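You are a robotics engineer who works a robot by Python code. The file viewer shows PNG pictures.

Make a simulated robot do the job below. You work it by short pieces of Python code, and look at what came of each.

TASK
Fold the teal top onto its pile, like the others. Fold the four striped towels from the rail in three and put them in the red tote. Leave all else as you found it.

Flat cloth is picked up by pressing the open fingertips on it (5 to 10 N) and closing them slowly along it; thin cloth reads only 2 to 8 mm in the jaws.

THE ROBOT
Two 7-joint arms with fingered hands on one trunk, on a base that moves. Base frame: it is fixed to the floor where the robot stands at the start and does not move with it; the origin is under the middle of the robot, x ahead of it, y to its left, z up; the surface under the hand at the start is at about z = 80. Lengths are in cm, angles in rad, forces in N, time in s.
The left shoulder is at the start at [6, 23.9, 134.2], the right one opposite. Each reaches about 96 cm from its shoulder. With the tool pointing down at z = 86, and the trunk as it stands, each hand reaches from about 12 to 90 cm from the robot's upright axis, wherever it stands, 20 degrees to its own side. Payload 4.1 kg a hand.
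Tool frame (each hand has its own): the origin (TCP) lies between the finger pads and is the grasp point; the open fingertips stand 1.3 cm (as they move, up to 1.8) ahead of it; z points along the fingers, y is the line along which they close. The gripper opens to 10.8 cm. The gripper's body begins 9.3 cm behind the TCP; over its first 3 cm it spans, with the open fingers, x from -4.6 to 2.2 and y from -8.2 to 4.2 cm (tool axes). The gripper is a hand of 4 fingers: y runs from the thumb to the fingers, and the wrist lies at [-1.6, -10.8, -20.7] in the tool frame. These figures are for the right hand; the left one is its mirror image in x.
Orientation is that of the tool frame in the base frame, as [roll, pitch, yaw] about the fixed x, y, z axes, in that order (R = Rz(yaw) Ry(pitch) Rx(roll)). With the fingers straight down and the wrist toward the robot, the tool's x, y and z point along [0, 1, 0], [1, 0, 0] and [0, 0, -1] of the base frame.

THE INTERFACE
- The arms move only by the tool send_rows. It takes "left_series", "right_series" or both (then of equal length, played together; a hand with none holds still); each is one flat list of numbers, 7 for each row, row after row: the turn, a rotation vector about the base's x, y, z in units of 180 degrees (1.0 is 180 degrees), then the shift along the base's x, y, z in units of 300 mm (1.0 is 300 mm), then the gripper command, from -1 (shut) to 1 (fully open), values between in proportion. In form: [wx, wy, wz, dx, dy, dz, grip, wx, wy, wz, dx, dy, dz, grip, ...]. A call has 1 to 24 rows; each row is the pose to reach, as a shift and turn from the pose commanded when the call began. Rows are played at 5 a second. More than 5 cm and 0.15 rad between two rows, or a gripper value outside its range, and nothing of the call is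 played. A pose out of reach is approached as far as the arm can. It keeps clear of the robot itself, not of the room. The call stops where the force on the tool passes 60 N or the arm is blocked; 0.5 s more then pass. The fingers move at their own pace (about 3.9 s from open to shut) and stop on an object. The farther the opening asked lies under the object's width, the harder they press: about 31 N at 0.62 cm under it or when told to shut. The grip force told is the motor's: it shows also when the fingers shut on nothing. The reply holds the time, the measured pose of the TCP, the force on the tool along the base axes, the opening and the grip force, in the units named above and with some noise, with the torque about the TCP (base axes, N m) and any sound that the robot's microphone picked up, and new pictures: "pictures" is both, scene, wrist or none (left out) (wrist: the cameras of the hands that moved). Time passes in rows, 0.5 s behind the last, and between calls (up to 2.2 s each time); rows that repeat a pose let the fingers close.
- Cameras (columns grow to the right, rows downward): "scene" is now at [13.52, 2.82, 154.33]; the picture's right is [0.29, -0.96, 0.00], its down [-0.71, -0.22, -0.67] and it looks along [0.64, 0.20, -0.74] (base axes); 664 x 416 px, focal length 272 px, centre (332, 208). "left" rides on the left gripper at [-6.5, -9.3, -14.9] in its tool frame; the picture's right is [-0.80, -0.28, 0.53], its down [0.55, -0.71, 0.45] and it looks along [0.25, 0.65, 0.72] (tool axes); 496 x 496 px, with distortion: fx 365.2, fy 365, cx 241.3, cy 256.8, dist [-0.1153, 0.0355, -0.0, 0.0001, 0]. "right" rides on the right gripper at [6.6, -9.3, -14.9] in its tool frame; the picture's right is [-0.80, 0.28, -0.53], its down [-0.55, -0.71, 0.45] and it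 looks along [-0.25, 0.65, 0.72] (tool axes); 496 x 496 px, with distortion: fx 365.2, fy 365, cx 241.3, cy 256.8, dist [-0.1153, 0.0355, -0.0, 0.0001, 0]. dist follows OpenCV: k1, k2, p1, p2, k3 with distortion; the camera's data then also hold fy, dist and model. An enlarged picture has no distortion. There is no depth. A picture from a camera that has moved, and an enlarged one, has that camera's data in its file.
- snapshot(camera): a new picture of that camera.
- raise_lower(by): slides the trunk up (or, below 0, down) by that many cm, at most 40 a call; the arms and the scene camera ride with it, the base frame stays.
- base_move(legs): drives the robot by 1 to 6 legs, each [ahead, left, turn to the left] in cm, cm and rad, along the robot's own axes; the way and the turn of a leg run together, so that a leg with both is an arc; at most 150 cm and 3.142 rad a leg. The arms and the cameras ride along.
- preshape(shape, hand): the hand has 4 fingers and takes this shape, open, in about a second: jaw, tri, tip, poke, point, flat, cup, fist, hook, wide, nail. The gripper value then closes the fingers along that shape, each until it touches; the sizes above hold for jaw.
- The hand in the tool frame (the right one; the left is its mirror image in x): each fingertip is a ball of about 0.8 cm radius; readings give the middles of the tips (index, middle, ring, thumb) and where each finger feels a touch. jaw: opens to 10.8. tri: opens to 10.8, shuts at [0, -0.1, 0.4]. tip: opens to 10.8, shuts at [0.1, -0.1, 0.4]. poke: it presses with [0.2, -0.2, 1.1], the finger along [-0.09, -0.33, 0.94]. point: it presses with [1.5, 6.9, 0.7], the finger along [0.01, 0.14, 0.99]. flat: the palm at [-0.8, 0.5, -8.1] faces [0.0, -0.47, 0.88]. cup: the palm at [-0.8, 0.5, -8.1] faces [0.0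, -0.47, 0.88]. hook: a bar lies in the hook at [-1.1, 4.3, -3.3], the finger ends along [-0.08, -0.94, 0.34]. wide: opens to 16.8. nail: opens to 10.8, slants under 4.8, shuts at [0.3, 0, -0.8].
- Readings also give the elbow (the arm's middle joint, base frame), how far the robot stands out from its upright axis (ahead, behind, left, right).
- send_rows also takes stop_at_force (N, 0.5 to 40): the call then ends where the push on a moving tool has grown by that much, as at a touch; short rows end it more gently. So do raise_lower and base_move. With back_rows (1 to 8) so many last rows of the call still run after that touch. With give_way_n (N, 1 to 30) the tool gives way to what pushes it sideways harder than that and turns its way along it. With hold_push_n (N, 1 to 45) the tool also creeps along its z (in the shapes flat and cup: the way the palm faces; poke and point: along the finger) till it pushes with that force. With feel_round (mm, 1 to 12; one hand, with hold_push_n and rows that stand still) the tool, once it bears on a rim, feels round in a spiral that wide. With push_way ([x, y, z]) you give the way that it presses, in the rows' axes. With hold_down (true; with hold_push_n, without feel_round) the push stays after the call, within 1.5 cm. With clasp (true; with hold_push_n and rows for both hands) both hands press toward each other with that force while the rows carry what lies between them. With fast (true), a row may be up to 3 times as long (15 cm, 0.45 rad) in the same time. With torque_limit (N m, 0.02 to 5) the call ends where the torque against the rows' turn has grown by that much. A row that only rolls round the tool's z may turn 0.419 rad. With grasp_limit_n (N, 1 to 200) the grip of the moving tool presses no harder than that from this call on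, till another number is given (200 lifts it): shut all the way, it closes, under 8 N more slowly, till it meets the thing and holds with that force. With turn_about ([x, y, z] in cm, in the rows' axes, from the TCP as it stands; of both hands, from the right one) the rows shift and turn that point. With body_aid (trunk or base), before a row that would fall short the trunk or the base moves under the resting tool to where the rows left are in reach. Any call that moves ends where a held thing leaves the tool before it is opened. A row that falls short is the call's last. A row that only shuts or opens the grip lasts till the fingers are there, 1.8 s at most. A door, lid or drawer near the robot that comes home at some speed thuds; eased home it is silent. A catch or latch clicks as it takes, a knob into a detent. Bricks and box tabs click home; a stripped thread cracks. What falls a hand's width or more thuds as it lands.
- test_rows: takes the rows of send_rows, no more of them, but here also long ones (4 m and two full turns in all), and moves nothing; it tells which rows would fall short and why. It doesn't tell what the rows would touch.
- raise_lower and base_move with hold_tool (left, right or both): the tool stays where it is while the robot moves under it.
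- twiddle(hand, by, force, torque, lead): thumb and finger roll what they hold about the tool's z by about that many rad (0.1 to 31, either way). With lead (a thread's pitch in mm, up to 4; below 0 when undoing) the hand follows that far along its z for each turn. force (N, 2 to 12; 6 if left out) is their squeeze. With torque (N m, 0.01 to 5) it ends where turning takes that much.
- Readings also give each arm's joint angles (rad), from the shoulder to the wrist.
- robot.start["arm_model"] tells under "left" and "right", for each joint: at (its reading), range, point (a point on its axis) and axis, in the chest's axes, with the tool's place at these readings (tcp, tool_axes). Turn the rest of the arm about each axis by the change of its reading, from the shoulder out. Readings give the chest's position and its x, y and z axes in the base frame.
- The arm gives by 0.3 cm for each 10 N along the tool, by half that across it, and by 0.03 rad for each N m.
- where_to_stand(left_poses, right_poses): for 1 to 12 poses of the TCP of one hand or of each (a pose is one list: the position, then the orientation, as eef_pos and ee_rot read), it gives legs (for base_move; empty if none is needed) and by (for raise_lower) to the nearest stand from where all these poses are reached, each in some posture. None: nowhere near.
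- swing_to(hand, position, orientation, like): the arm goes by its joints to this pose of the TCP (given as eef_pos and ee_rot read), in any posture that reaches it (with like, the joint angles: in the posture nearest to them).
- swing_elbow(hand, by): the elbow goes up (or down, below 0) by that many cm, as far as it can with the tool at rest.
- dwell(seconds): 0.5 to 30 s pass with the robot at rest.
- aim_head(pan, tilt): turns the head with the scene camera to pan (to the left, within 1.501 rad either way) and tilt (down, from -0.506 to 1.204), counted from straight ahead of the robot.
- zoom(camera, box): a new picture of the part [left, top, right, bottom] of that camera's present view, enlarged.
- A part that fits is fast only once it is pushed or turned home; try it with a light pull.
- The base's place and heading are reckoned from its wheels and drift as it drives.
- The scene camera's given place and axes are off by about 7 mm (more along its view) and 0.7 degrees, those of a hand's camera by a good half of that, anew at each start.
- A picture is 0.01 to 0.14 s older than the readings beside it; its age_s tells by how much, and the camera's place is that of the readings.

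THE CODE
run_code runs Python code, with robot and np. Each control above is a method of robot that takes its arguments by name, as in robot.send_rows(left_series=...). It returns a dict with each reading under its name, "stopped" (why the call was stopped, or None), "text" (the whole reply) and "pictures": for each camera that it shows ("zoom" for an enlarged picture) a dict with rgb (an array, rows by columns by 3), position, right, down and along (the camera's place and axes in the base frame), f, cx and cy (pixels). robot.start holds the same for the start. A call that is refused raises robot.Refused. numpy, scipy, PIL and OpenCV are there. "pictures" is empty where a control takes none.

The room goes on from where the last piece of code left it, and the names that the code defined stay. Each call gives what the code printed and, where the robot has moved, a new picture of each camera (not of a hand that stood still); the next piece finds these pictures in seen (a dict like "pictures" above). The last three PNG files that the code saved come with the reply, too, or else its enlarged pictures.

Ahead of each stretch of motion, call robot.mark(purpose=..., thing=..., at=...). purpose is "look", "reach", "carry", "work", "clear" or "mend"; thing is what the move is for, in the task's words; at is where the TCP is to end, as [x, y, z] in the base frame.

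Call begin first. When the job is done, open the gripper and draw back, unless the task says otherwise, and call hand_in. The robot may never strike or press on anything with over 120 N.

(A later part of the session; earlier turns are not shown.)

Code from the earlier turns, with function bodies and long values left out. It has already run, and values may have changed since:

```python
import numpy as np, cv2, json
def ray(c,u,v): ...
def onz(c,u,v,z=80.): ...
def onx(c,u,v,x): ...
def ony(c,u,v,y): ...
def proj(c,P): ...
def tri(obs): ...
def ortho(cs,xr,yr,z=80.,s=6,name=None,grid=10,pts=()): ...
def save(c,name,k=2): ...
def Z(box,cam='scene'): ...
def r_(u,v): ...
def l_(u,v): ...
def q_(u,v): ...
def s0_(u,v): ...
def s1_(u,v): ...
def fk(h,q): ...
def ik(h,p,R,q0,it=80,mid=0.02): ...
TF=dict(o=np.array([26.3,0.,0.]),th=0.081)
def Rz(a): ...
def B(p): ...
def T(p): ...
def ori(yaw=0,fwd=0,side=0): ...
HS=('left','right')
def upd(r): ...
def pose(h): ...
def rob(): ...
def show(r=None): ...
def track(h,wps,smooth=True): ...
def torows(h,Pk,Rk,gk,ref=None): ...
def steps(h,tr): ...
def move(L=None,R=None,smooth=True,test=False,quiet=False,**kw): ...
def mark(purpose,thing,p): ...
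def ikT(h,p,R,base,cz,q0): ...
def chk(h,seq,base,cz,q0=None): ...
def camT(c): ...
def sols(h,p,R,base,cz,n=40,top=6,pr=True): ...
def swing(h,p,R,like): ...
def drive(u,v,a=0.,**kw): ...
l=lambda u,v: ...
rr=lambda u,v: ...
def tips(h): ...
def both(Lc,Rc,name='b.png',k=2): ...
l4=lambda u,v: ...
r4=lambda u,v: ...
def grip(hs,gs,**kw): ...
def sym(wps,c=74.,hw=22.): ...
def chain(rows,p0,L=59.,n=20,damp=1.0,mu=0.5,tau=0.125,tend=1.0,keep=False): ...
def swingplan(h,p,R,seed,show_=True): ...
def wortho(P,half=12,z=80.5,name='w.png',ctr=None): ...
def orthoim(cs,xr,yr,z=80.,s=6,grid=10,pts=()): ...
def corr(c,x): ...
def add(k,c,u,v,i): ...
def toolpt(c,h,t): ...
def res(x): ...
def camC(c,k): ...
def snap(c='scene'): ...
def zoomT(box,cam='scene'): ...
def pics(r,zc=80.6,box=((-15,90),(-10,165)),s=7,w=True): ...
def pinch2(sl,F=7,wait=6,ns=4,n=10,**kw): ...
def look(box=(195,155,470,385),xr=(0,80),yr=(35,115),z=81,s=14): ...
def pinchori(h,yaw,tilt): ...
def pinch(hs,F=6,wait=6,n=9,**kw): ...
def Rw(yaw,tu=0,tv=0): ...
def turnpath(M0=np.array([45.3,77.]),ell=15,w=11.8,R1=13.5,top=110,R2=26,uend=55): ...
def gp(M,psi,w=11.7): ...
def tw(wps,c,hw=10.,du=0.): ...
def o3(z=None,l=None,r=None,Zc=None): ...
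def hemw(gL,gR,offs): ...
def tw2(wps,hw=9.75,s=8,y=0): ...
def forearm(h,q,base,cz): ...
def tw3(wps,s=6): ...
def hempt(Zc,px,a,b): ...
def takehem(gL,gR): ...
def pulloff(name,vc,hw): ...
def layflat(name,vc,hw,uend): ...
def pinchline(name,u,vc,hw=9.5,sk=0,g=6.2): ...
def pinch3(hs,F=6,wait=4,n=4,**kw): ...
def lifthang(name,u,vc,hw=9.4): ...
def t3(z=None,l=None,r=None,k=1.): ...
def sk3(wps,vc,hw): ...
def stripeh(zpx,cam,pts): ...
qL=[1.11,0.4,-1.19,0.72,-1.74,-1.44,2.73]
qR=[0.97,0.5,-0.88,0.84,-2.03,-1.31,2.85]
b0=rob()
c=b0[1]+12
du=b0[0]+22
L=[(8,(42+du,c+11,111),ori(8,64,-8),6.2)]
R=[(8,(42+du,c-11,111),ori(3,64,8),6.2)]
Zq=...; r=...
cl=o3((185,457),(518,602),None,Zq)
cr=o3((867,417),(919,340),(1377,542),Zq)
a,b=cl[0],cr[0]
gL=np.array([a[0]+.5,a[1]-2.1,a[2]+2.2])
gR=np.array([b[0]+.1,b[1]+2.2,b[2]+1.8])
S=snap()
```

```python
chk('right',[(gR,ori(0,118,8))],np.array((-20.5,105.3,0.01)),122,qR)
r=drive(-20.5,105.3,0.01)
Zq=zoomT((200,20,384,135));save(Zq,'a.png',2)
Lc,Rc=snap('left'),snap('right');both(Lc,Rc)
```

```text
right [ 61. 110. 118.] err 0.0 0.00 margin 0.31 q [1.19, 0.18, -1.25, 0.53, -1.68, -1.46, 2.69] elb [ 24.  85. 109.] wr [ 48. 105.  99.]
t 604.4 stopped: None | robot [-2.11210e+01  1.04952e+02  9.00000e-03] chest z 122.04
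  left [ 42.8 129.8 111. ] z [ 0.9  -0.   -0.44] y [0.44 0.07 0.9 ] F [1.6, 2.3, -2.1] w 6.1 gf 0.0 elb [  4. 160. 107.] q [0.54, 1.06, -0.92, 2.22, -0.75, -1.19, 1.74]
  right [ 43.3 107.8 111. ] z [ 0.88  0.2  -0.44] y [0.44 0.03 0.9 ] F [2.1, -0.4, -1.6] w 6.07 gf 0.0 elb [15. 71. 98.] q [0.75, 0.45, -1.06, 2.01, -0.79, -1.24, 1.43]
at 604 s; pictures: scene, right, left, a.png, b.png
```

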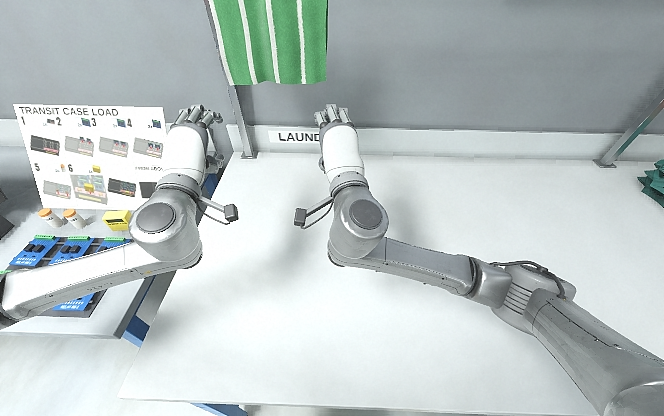

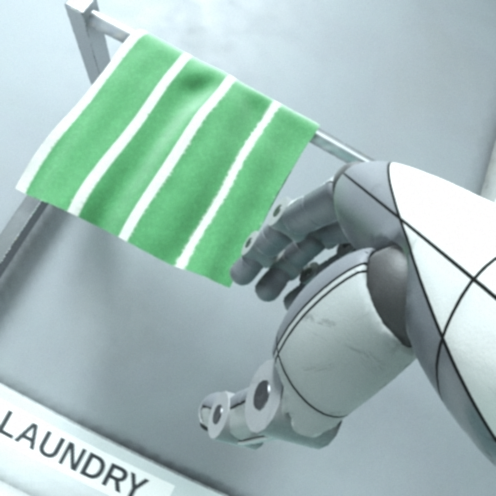

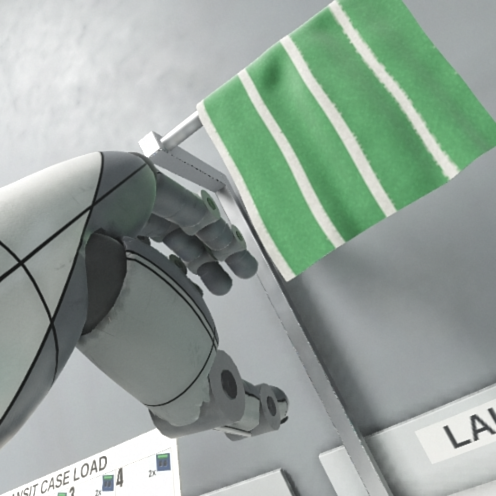

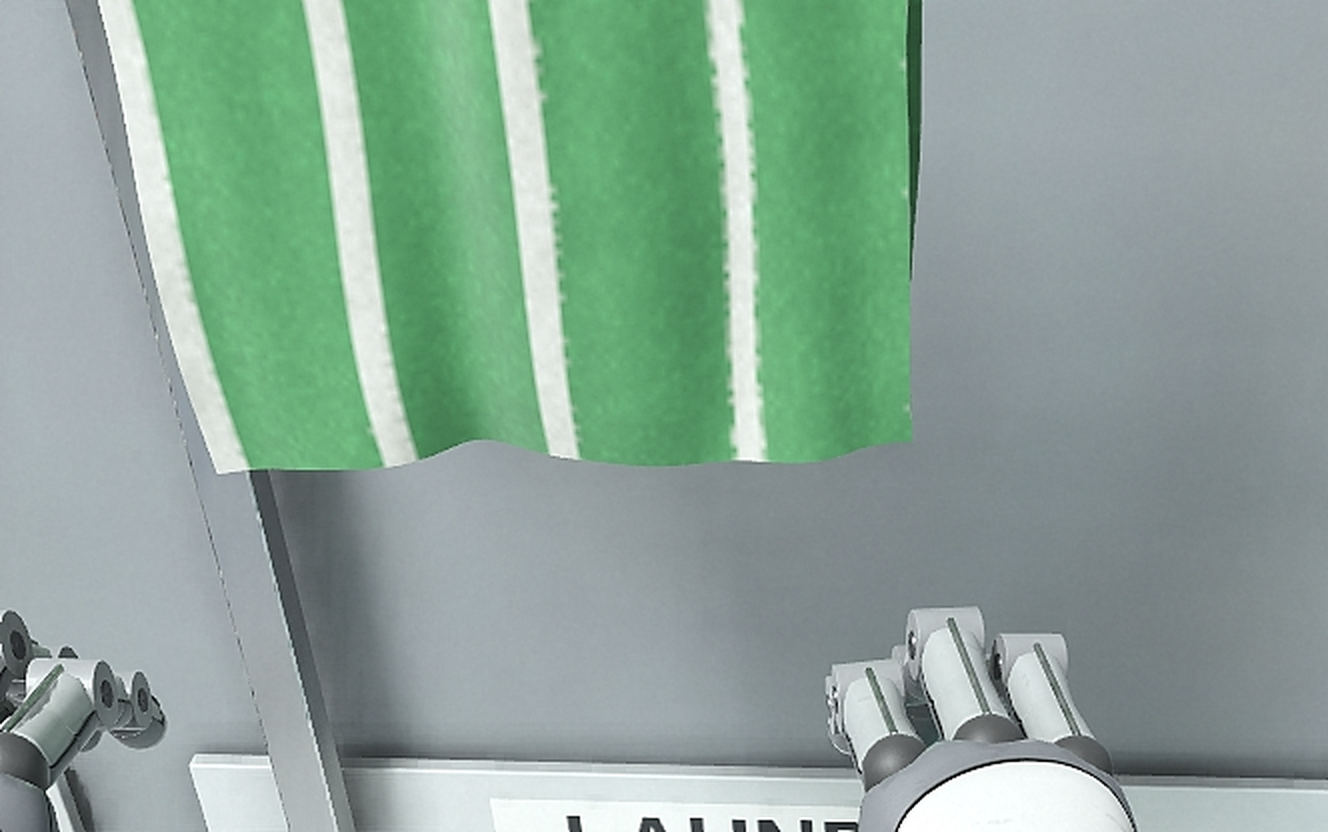

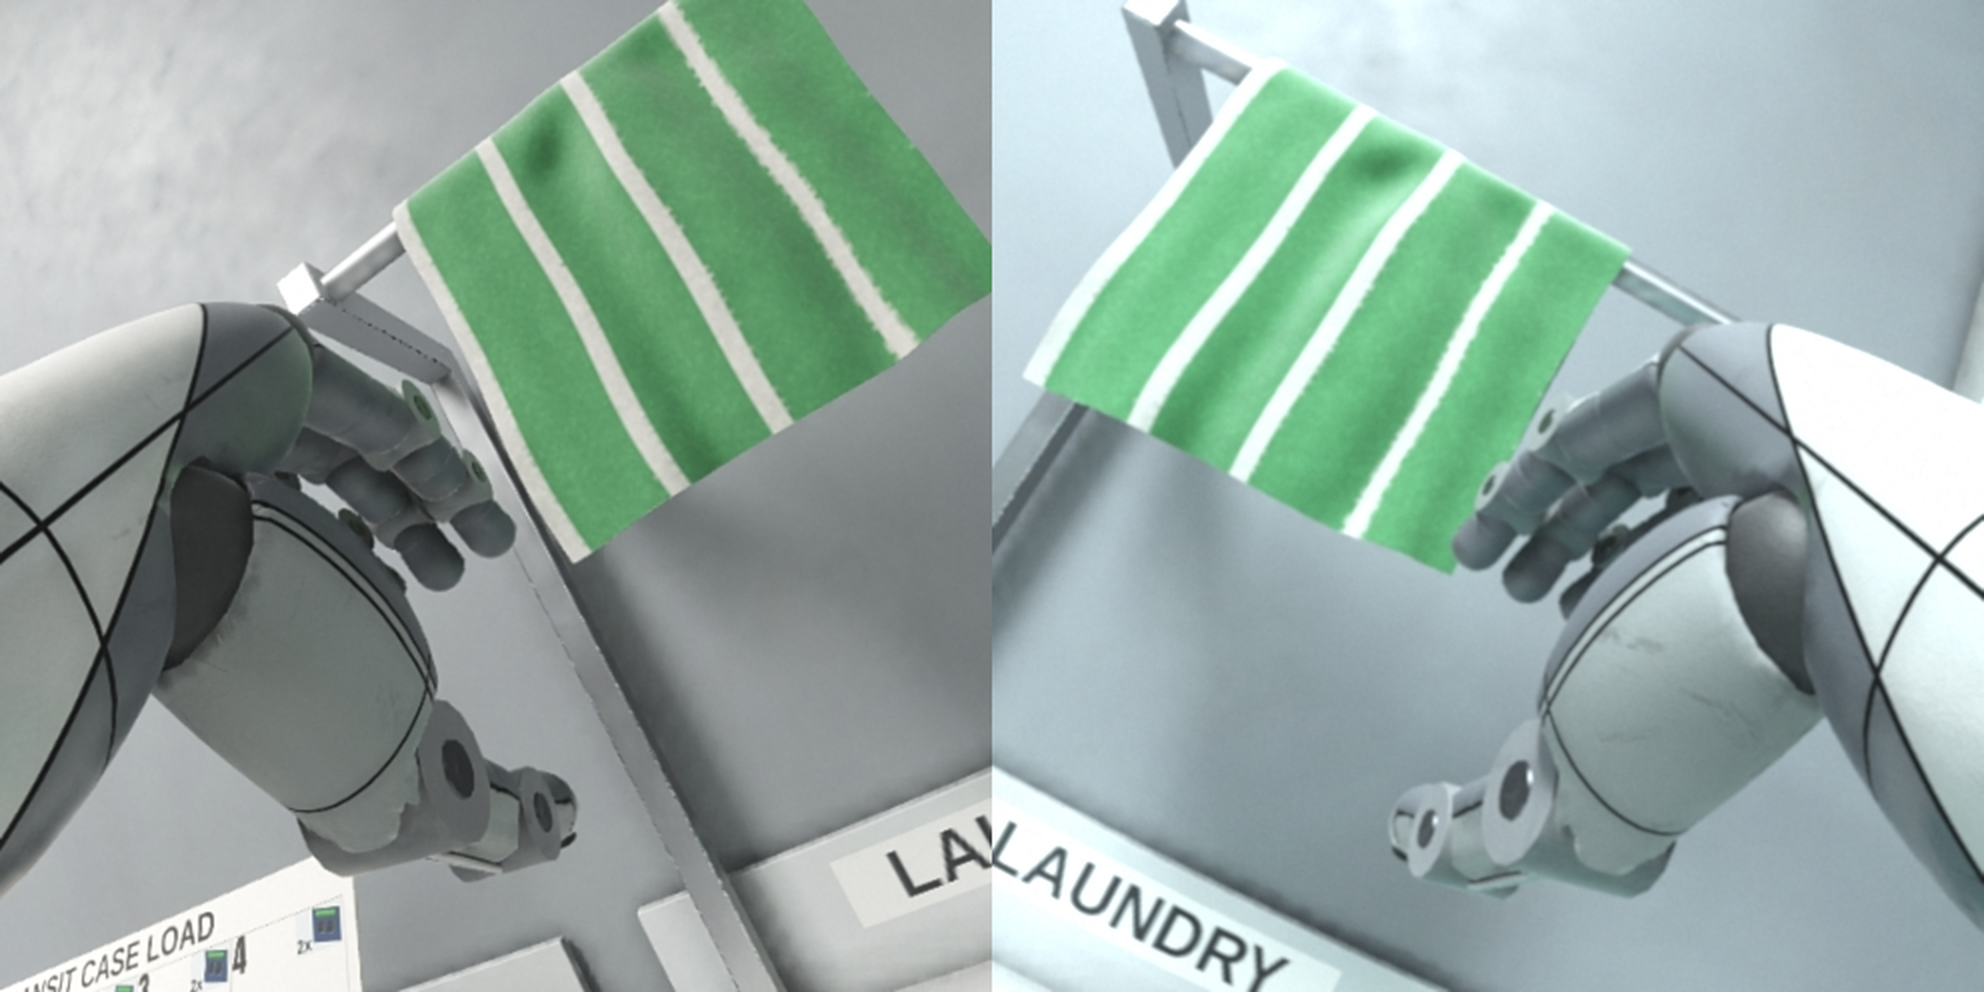

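```python
cl=o3((218,474),(576,563),(1023,374),Zq);cr=o3((912,440),None,(1453,574),Zq);print(cl,cr)
a,b=cl[0],cr[0]
pl=hempt(Zq,(283,470),a,b);pr=hempt(Zq,(850,452),a,b);print(pl,pr)
gL=np.array([pl[0]+.45,a[1]-2.1,pl[2]+2.1]);gR=np.array([pr[0]+.5,b[1]+2.2,pr[2]+2.0]);print(gL,gR)
offs=[(5,-10,-5.5,92,6.0),(5,-3.5,-3.8,117,6.0),(3,-0.3,-1.2,118,5.6),(4,0,0,118,3.6),(8,0,0,118,0),(1,0,0,118,0)]
W=dict(L=[(n,gL+[du,0,dz],ori(11,f,-8),g) for n,du,dz,f,g in offs],R=[(n,gR+[du,0,dz],ori(0,f,8),g) for n,du,dz,f,g in offs])
r=move(**W,test=True)
if 'every row' in r['text'] and max(cl[1])<0.4 and max(cr[1])<0.4:
    mark('reach','green striped towel',(gL+gR)/2)
    r=move(**W,pictures='both');P=pics(r,box=None);print([tips(h).round(1).tolist() for h in HS])
    save(zoomT((200,20,384,135)),'a.png',2)
```

```text
(array([ 60.9 , 131.16, 114.6 ]), [0.11, 0.1, 0.02]) (array([ 61.16, 107.75, 115.99]), [0.08, 0.08])
[ 61.  129.1 114.7] [ 60.4 109.9 115.9]
[ 61.45 129.06 116.8 ] [ 60.9  109.95 117.9 ]
N 26 every row is in reach
left fingertips at the last pose, as now bent (base frame): [[78.5, 129.0, 120.3], [78.2, 130.9, 120.4], [77.6, 132.7, 120.4], [81.7, 131.2, 113.5]]
right fingertips at the last pose, as now bent (base frame): [[78.6, 112.1, 121.4], [78.9, 110.2, 121.5], [78.9, 108.4, 121.5], [82.4, 111.0, 114.6]]
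rows 26 err {'left': 0.1, 'right': 0.07}
t 612.0 stopped: None | robot [-2.11220e+01  1.04942e+02  9.00000e-03] chest z 122.1
  left [ 61.4 129.1 116.8] z [0.88 0.03 0.47] y [-0.46 -0.09  0.88] F [1.3, 1.9, -4.1] w 0.49 gf 31.1 elb [ 19. 145. 106.] q [0.94, 0.64, -0.98, 0.88, -1.84, -1.39, 2.72]
  right [ 60.9 110.  117.9] z [0.88 0.14 0.46] y [-0.47  0.    0.89] F [0.8, -0.5, -0.7] w 0.34 gf 31.0 elb [ 24.  84. 108.] q [1.15, 0.21, -1.14, 0.63, -1.78, -1.42, 2.63]
  > left_mean force: [0.86, 4.03, -5.16]
  > right_mean force: [0.37, 0.39, 0.17]
  > left joints allow a turn about the tool's z of: [1.92, -0.349]
  > right joints allow a turn about the tool's z of: [0.349, -1.745]
[[[61.3, 127.9, 117.8], [61.2, 130.2, 117.6], [60.8, 131.8, 117.7], [61.2, 128.7, 117.0]], [[60.6, 111.1, 118.8], [60.9, 109.2, 119.0], [61.1, 107.3, 118.7], [60.7, 110.3, 118.0]]]
at 613 s; pictures: scene, right, left, b.png, a.png
```

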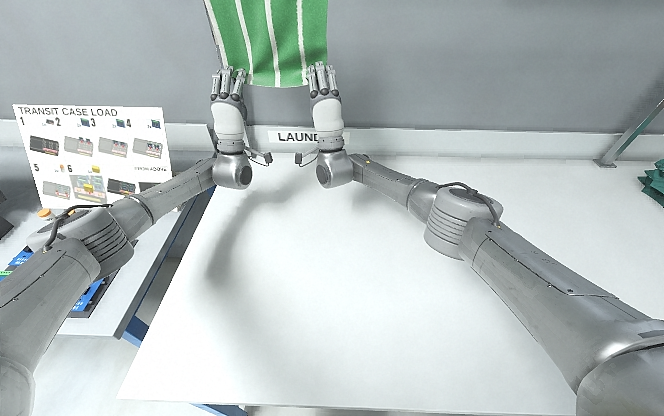

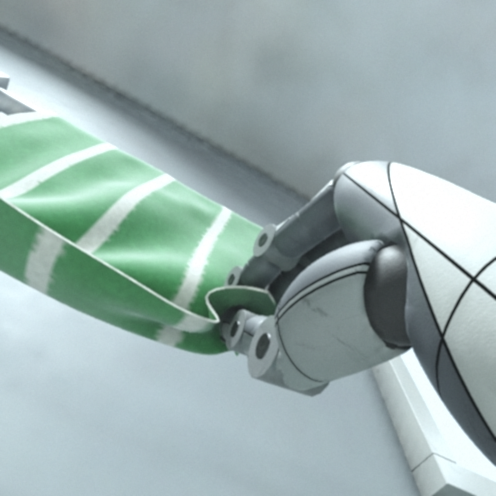

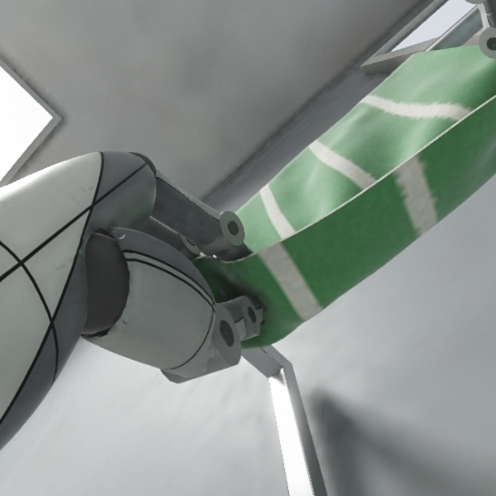

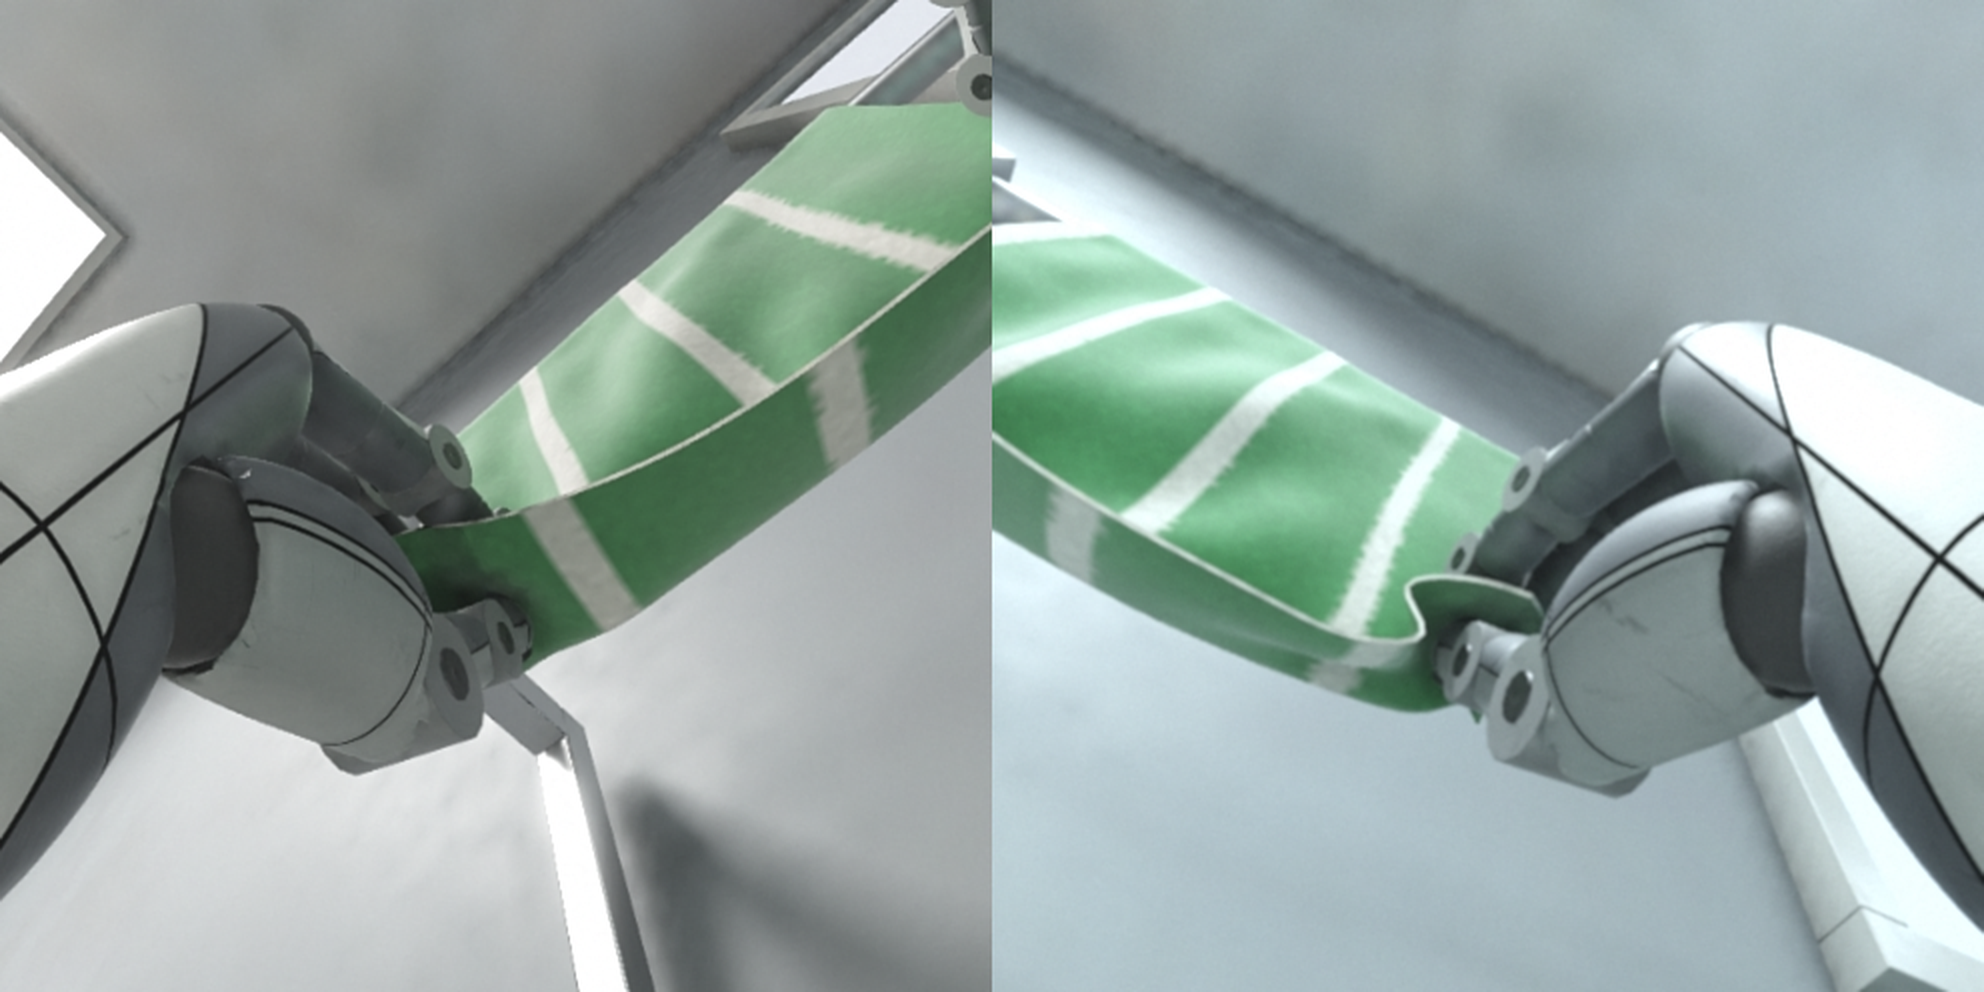

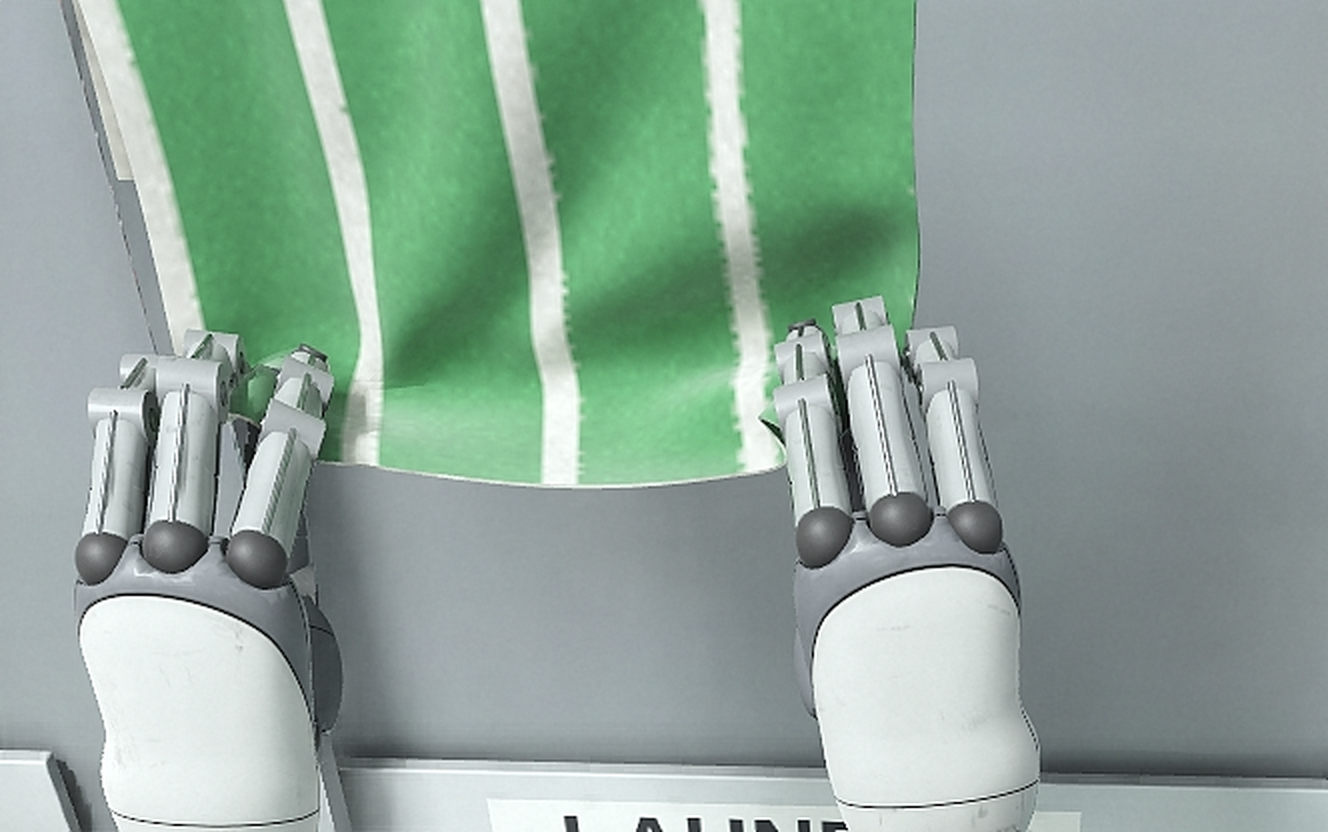

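```python
TF['o']=B((0.04,-2.5,0));TF['th']-=0.02
print(rob(),pose('left')[0],pose('right')[0])
hw=9.6;vc=108.
mark('carry','green striped towel',(8,vc,84))
r=drive(-43.5,rob()[1],0.)
c0=(pose('left')[0][1]+pose('right')[0][1])/2;print(c0)
seq=[(5,29,126,102,c0-0.5,8),(5,19,130,84,c0-2,6),(2,18.5,130,82,c0-2.5,6),(6,37,128,78,vc+3,2),(7,53,124,72,vc,0)]
W=dict(L=[(n,(u,c+hw,z),ori(y,f,-8),None) for n,u,z,f,c,y in seq],R=[(n,(u,c-hw,z),ori(0,f,8),None) for n,u,z,f,c,y in seq])
r=move(**W,test=True)
if 'every row' in r['text']:
    r=move(**W,pictures='both');P=pics(r,box=None);save(zoomT((220,10,444,300)),'a.png')
```

```text
[-2.33064533e+01  1.06997164e+02  2.90000000e-02] [ 58.72069456 132.83482685 116.75      ] [ 58.5795823  113.70906968 117.91      ]
t 615.0 stopped: None | robot [-4.24490e+01  1.07239e+02 -3.00000e-03] chest z 122.09
  left [ 39.6 130.1 116.7] z [0.88 0.02 0.47] y [-0.46 -0.09  0.88] F [1.1, 4.3, -3.2] w 0.0 gf 31.3 elb [ -3. 147. 106.] q [0.94, 0.64, -0.98, 0.88, -1.84, -1.39, 2.72]
  right [ 38.9 111.  117.8] z [0.88 0.13 0.46] y [-0.46  0.    0.89] F [1.2, -0.6, 0.8] w 0.09 gf 31.1 elb [  1.  85. 108.] q [1.15, 0.2, -1.14, 0.63, -1.78, -1.42, 2.64]
120.55572427530626
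N 25 every row is in reach
left fingertips at the last pose, as now bent (base frame): [[75.1, 113.7, 125.0], [75.0, 115.9, 124.6], [74.8, 117.8, 124.3], [74.4, 114.6, 124.8]]
right fingertips at the last pose, as now bent (base frame): [[75.6, 96.8, 124.9], [75.8, 94.9, 124.7], [75.6, 93.0, 124.2], [74.9, 96.1, 124.3]]
rows 25 err {'left': 0.12, 'right': 0.1}
t 622.1 stopped: None | robot [-4.24390e+01  1.07239e+02 -3.00000e-03] chest z 122.06
  left [ 53.1 117.5 124. ] z [ 0.94 -0.13 -0.3 ] y [0.31 0.   0.95] F [1.8, 3.6, -3.7] w 0.0 gf 30.7 elb [  2. 140. 114.] q [1.2, 0.52, -0.89, 0.94, -0.99, -0.51, 2.12]
  right [ 53.1  98.4 124. ] z [ 0.94  0.14 -0.31] y [0.31 0.   0.95] F [1.3, 0.8, -0.9] w 0.07 gf 30.5 elb [  2.  77. 112.] q [1.17, 0.42, -0.72, 0.9, -1.09, -0.44, 2.03]
  > left joints allow a turn about the tool's z of: [0.698, -2.443]
  > right joints allow a turn about the tool's z of: [2.269, -0.698]
at 623 s; pictures: scene, right, left, b.png, a.png
```

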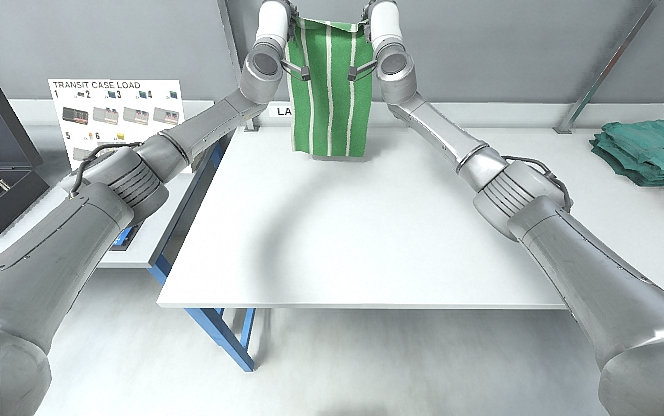

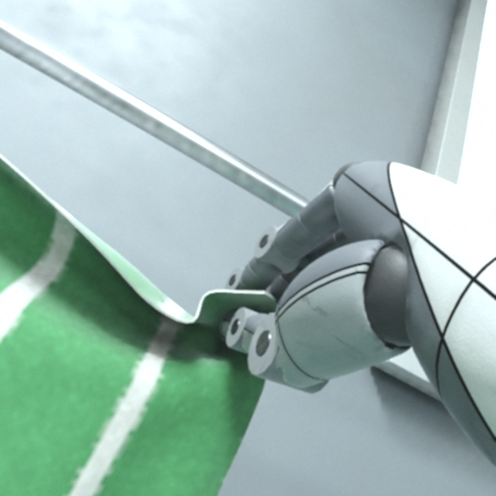

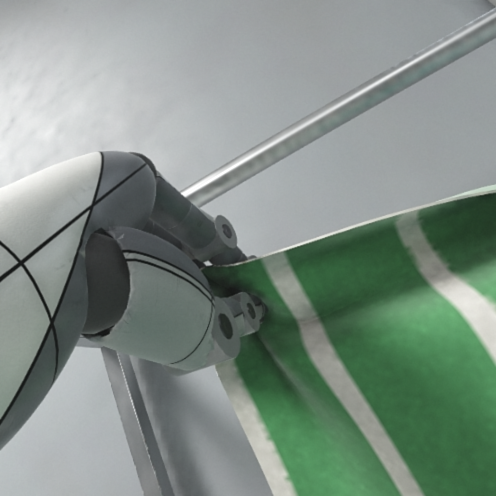

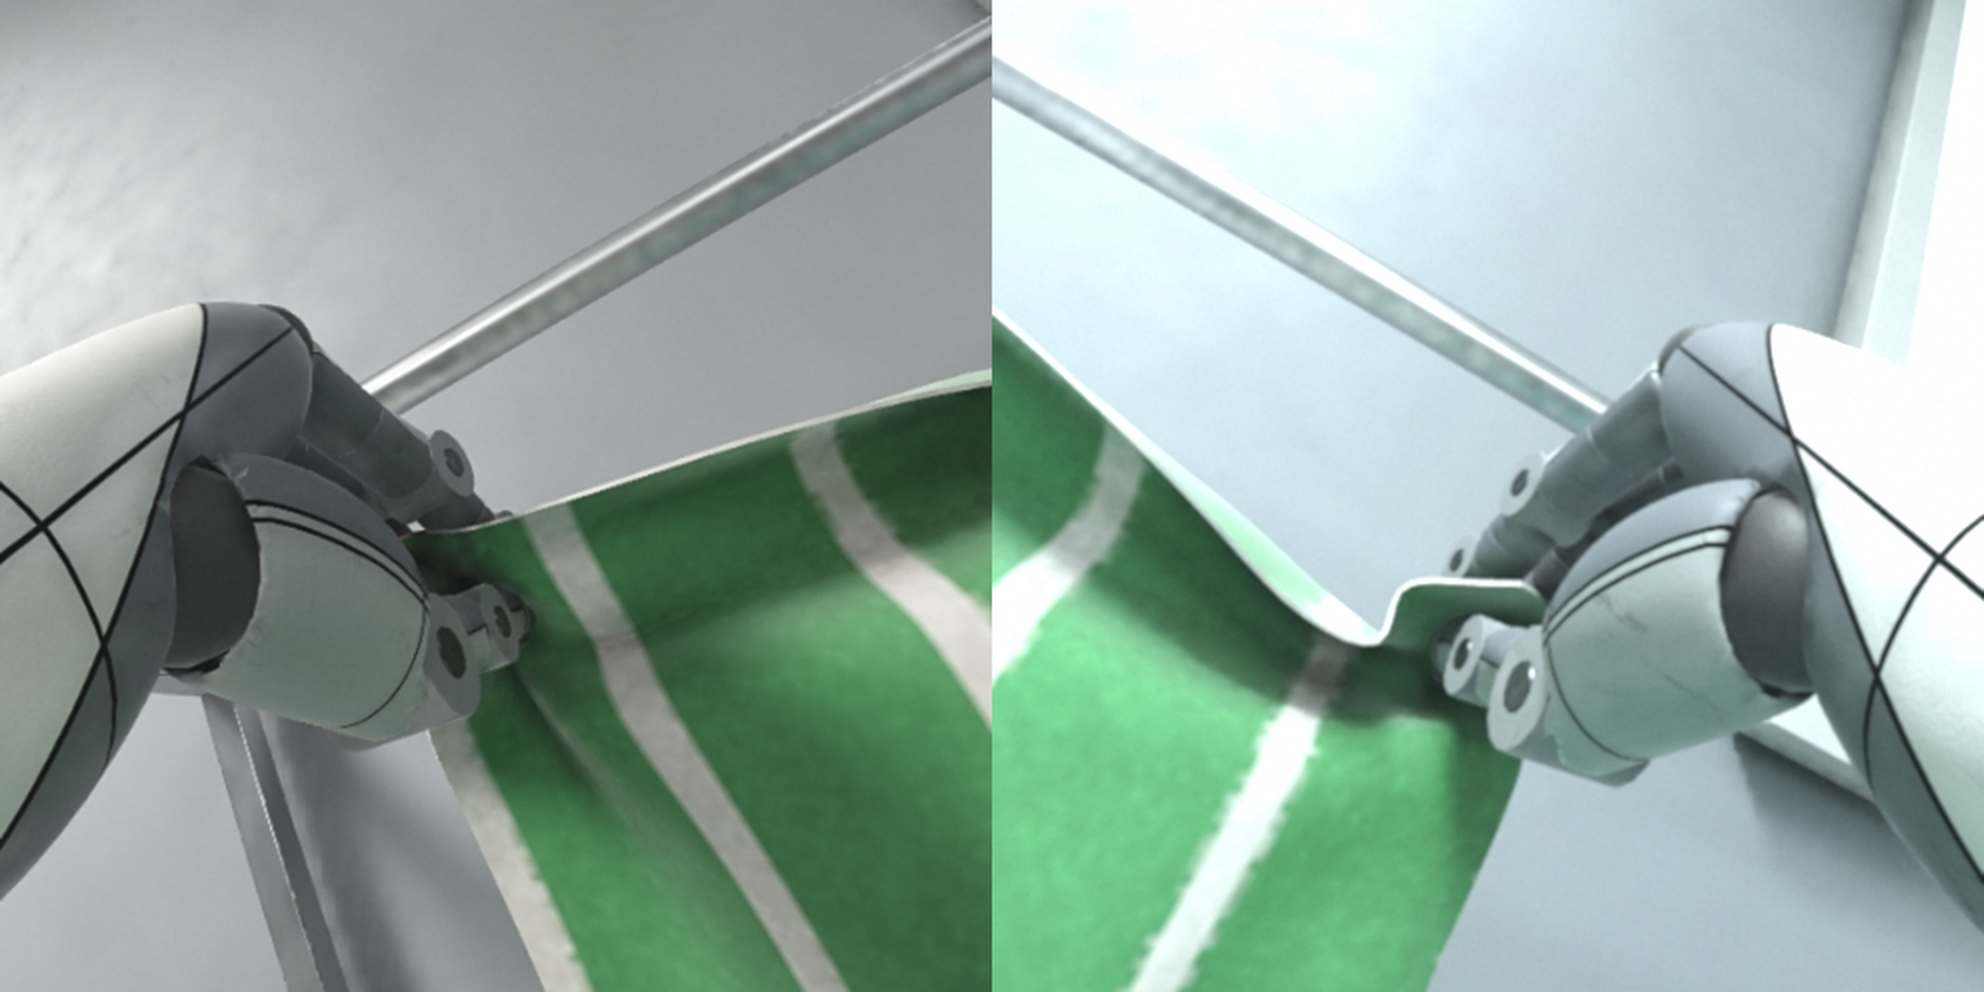

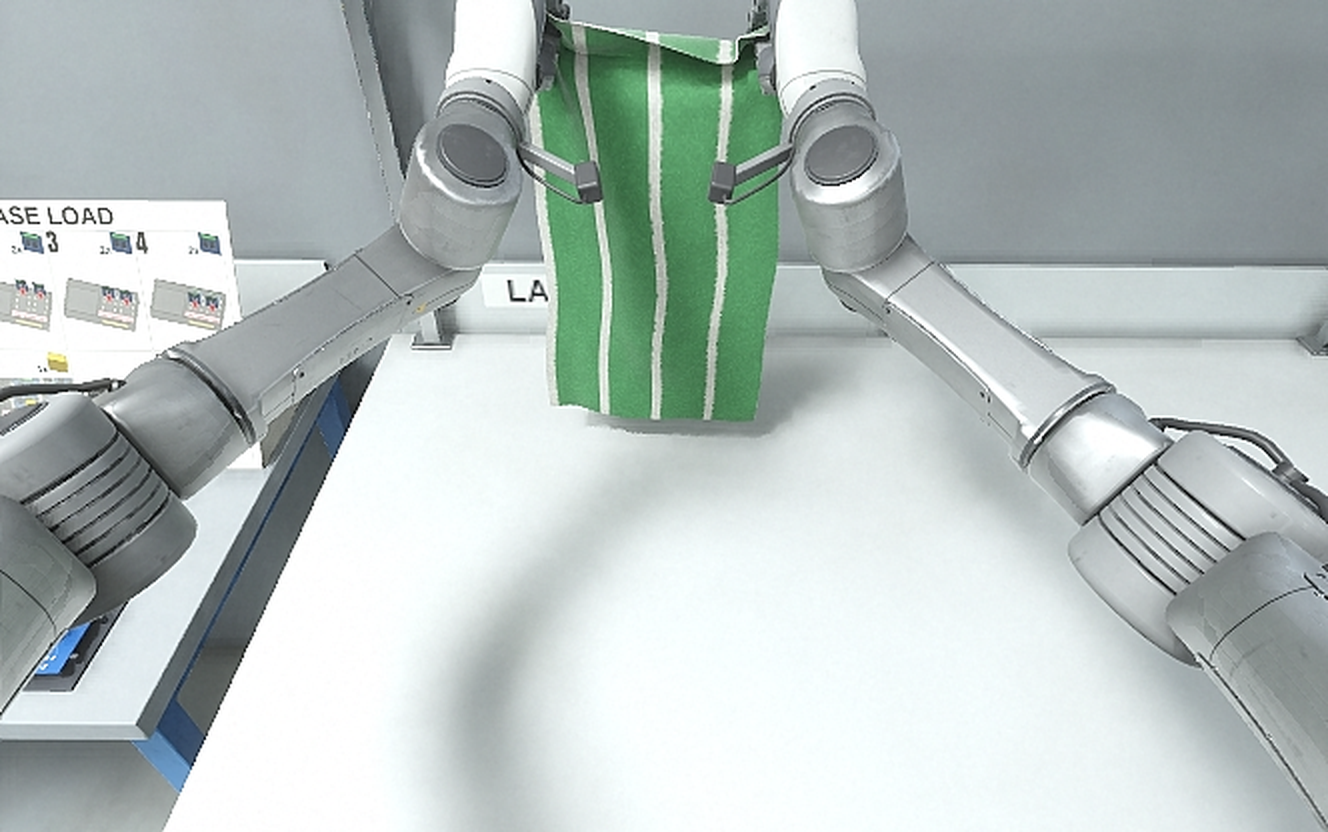

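```python
mark('work','green striped towel',(9.5,vc,83.6))
hw=9.95
W=tw2([(3,48,vc,120.2,66,None,0.5),(2,41,vc,116.5,60,None,1),(5,27,vc,104.5,45,None,1.3),(4,16,vc,93,30,None,1.3),(4,9.5,vc,83.8,18,None,1.3),
       (5,7.6,vc,83.4,18,2.6,1.0),(4,3.8,vc,83.8,16,3.6,0.5),(3,6,vc,90,12,4.6),(6,17.5,vc,89,6,6.0,0,9.6,2)],hw=hw)
r=move(**W,test=True)
if 'every row' in r['text']:
    r=move(**W,pictures='both');P=pics(r,box=None);Za=look((230,140,430,315),xr=(-5,60),yr=(vc-21,vc+22),z=80.4,s=16)
```

```text
N 36 every row is in reach
left fingertips at the last pose, as now bent (base frame): [[40.2, 112.8, 88.6], [39.6, 114.9, 88.8], [39.2, 116.7, 89.0], [39.7, 113.5, 89.3]]
right fingertips at the last pose, as now bent (base frame): [[40.6, 95.6, 88.6], [40.4, 93.7, 88.7], [40.0, 91.8, 88.8], [39.8, 94.9, 89.1]]
rows 36 err {'left': 0.13, 'right': 0.21}
t 632.2 stopped: None | robot [-4.24390e+01  1.07239e+02 -3.00000e-03] chest z 122.15
  left [ 17.5 117.7  88.9] z [ 0.1  -0.04 -0.99] y [ 0.99 -0.01  0.1 ] F [0.3, 1.4, 0.6] w 5.75 gf 0.0 elb [ -8. 151. 103.] q [0.77, 0.74, -1.12, 2.13, 0.27, -1.5, 1.42]
  right [17.7 98.3 88.9] z [ 0.1   0.03 -0.99] y [0.99 0.   0.1 ] F [0.0, -0.5, 1.0] w 5.8 gf 0.1 elb [-10.  67.  98.] q [0.66, 0.57, -0.96, 2.08, 0.19, -1.58, 1.23]
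  > left joints allow a turn about the tool's z of: [4.538, -0.698]
  > right joints allow a turn about the tool's z of: [0.524, -4.538]
at 632 s; pictures: scene, right, left, b.png, a.png, o.png
```

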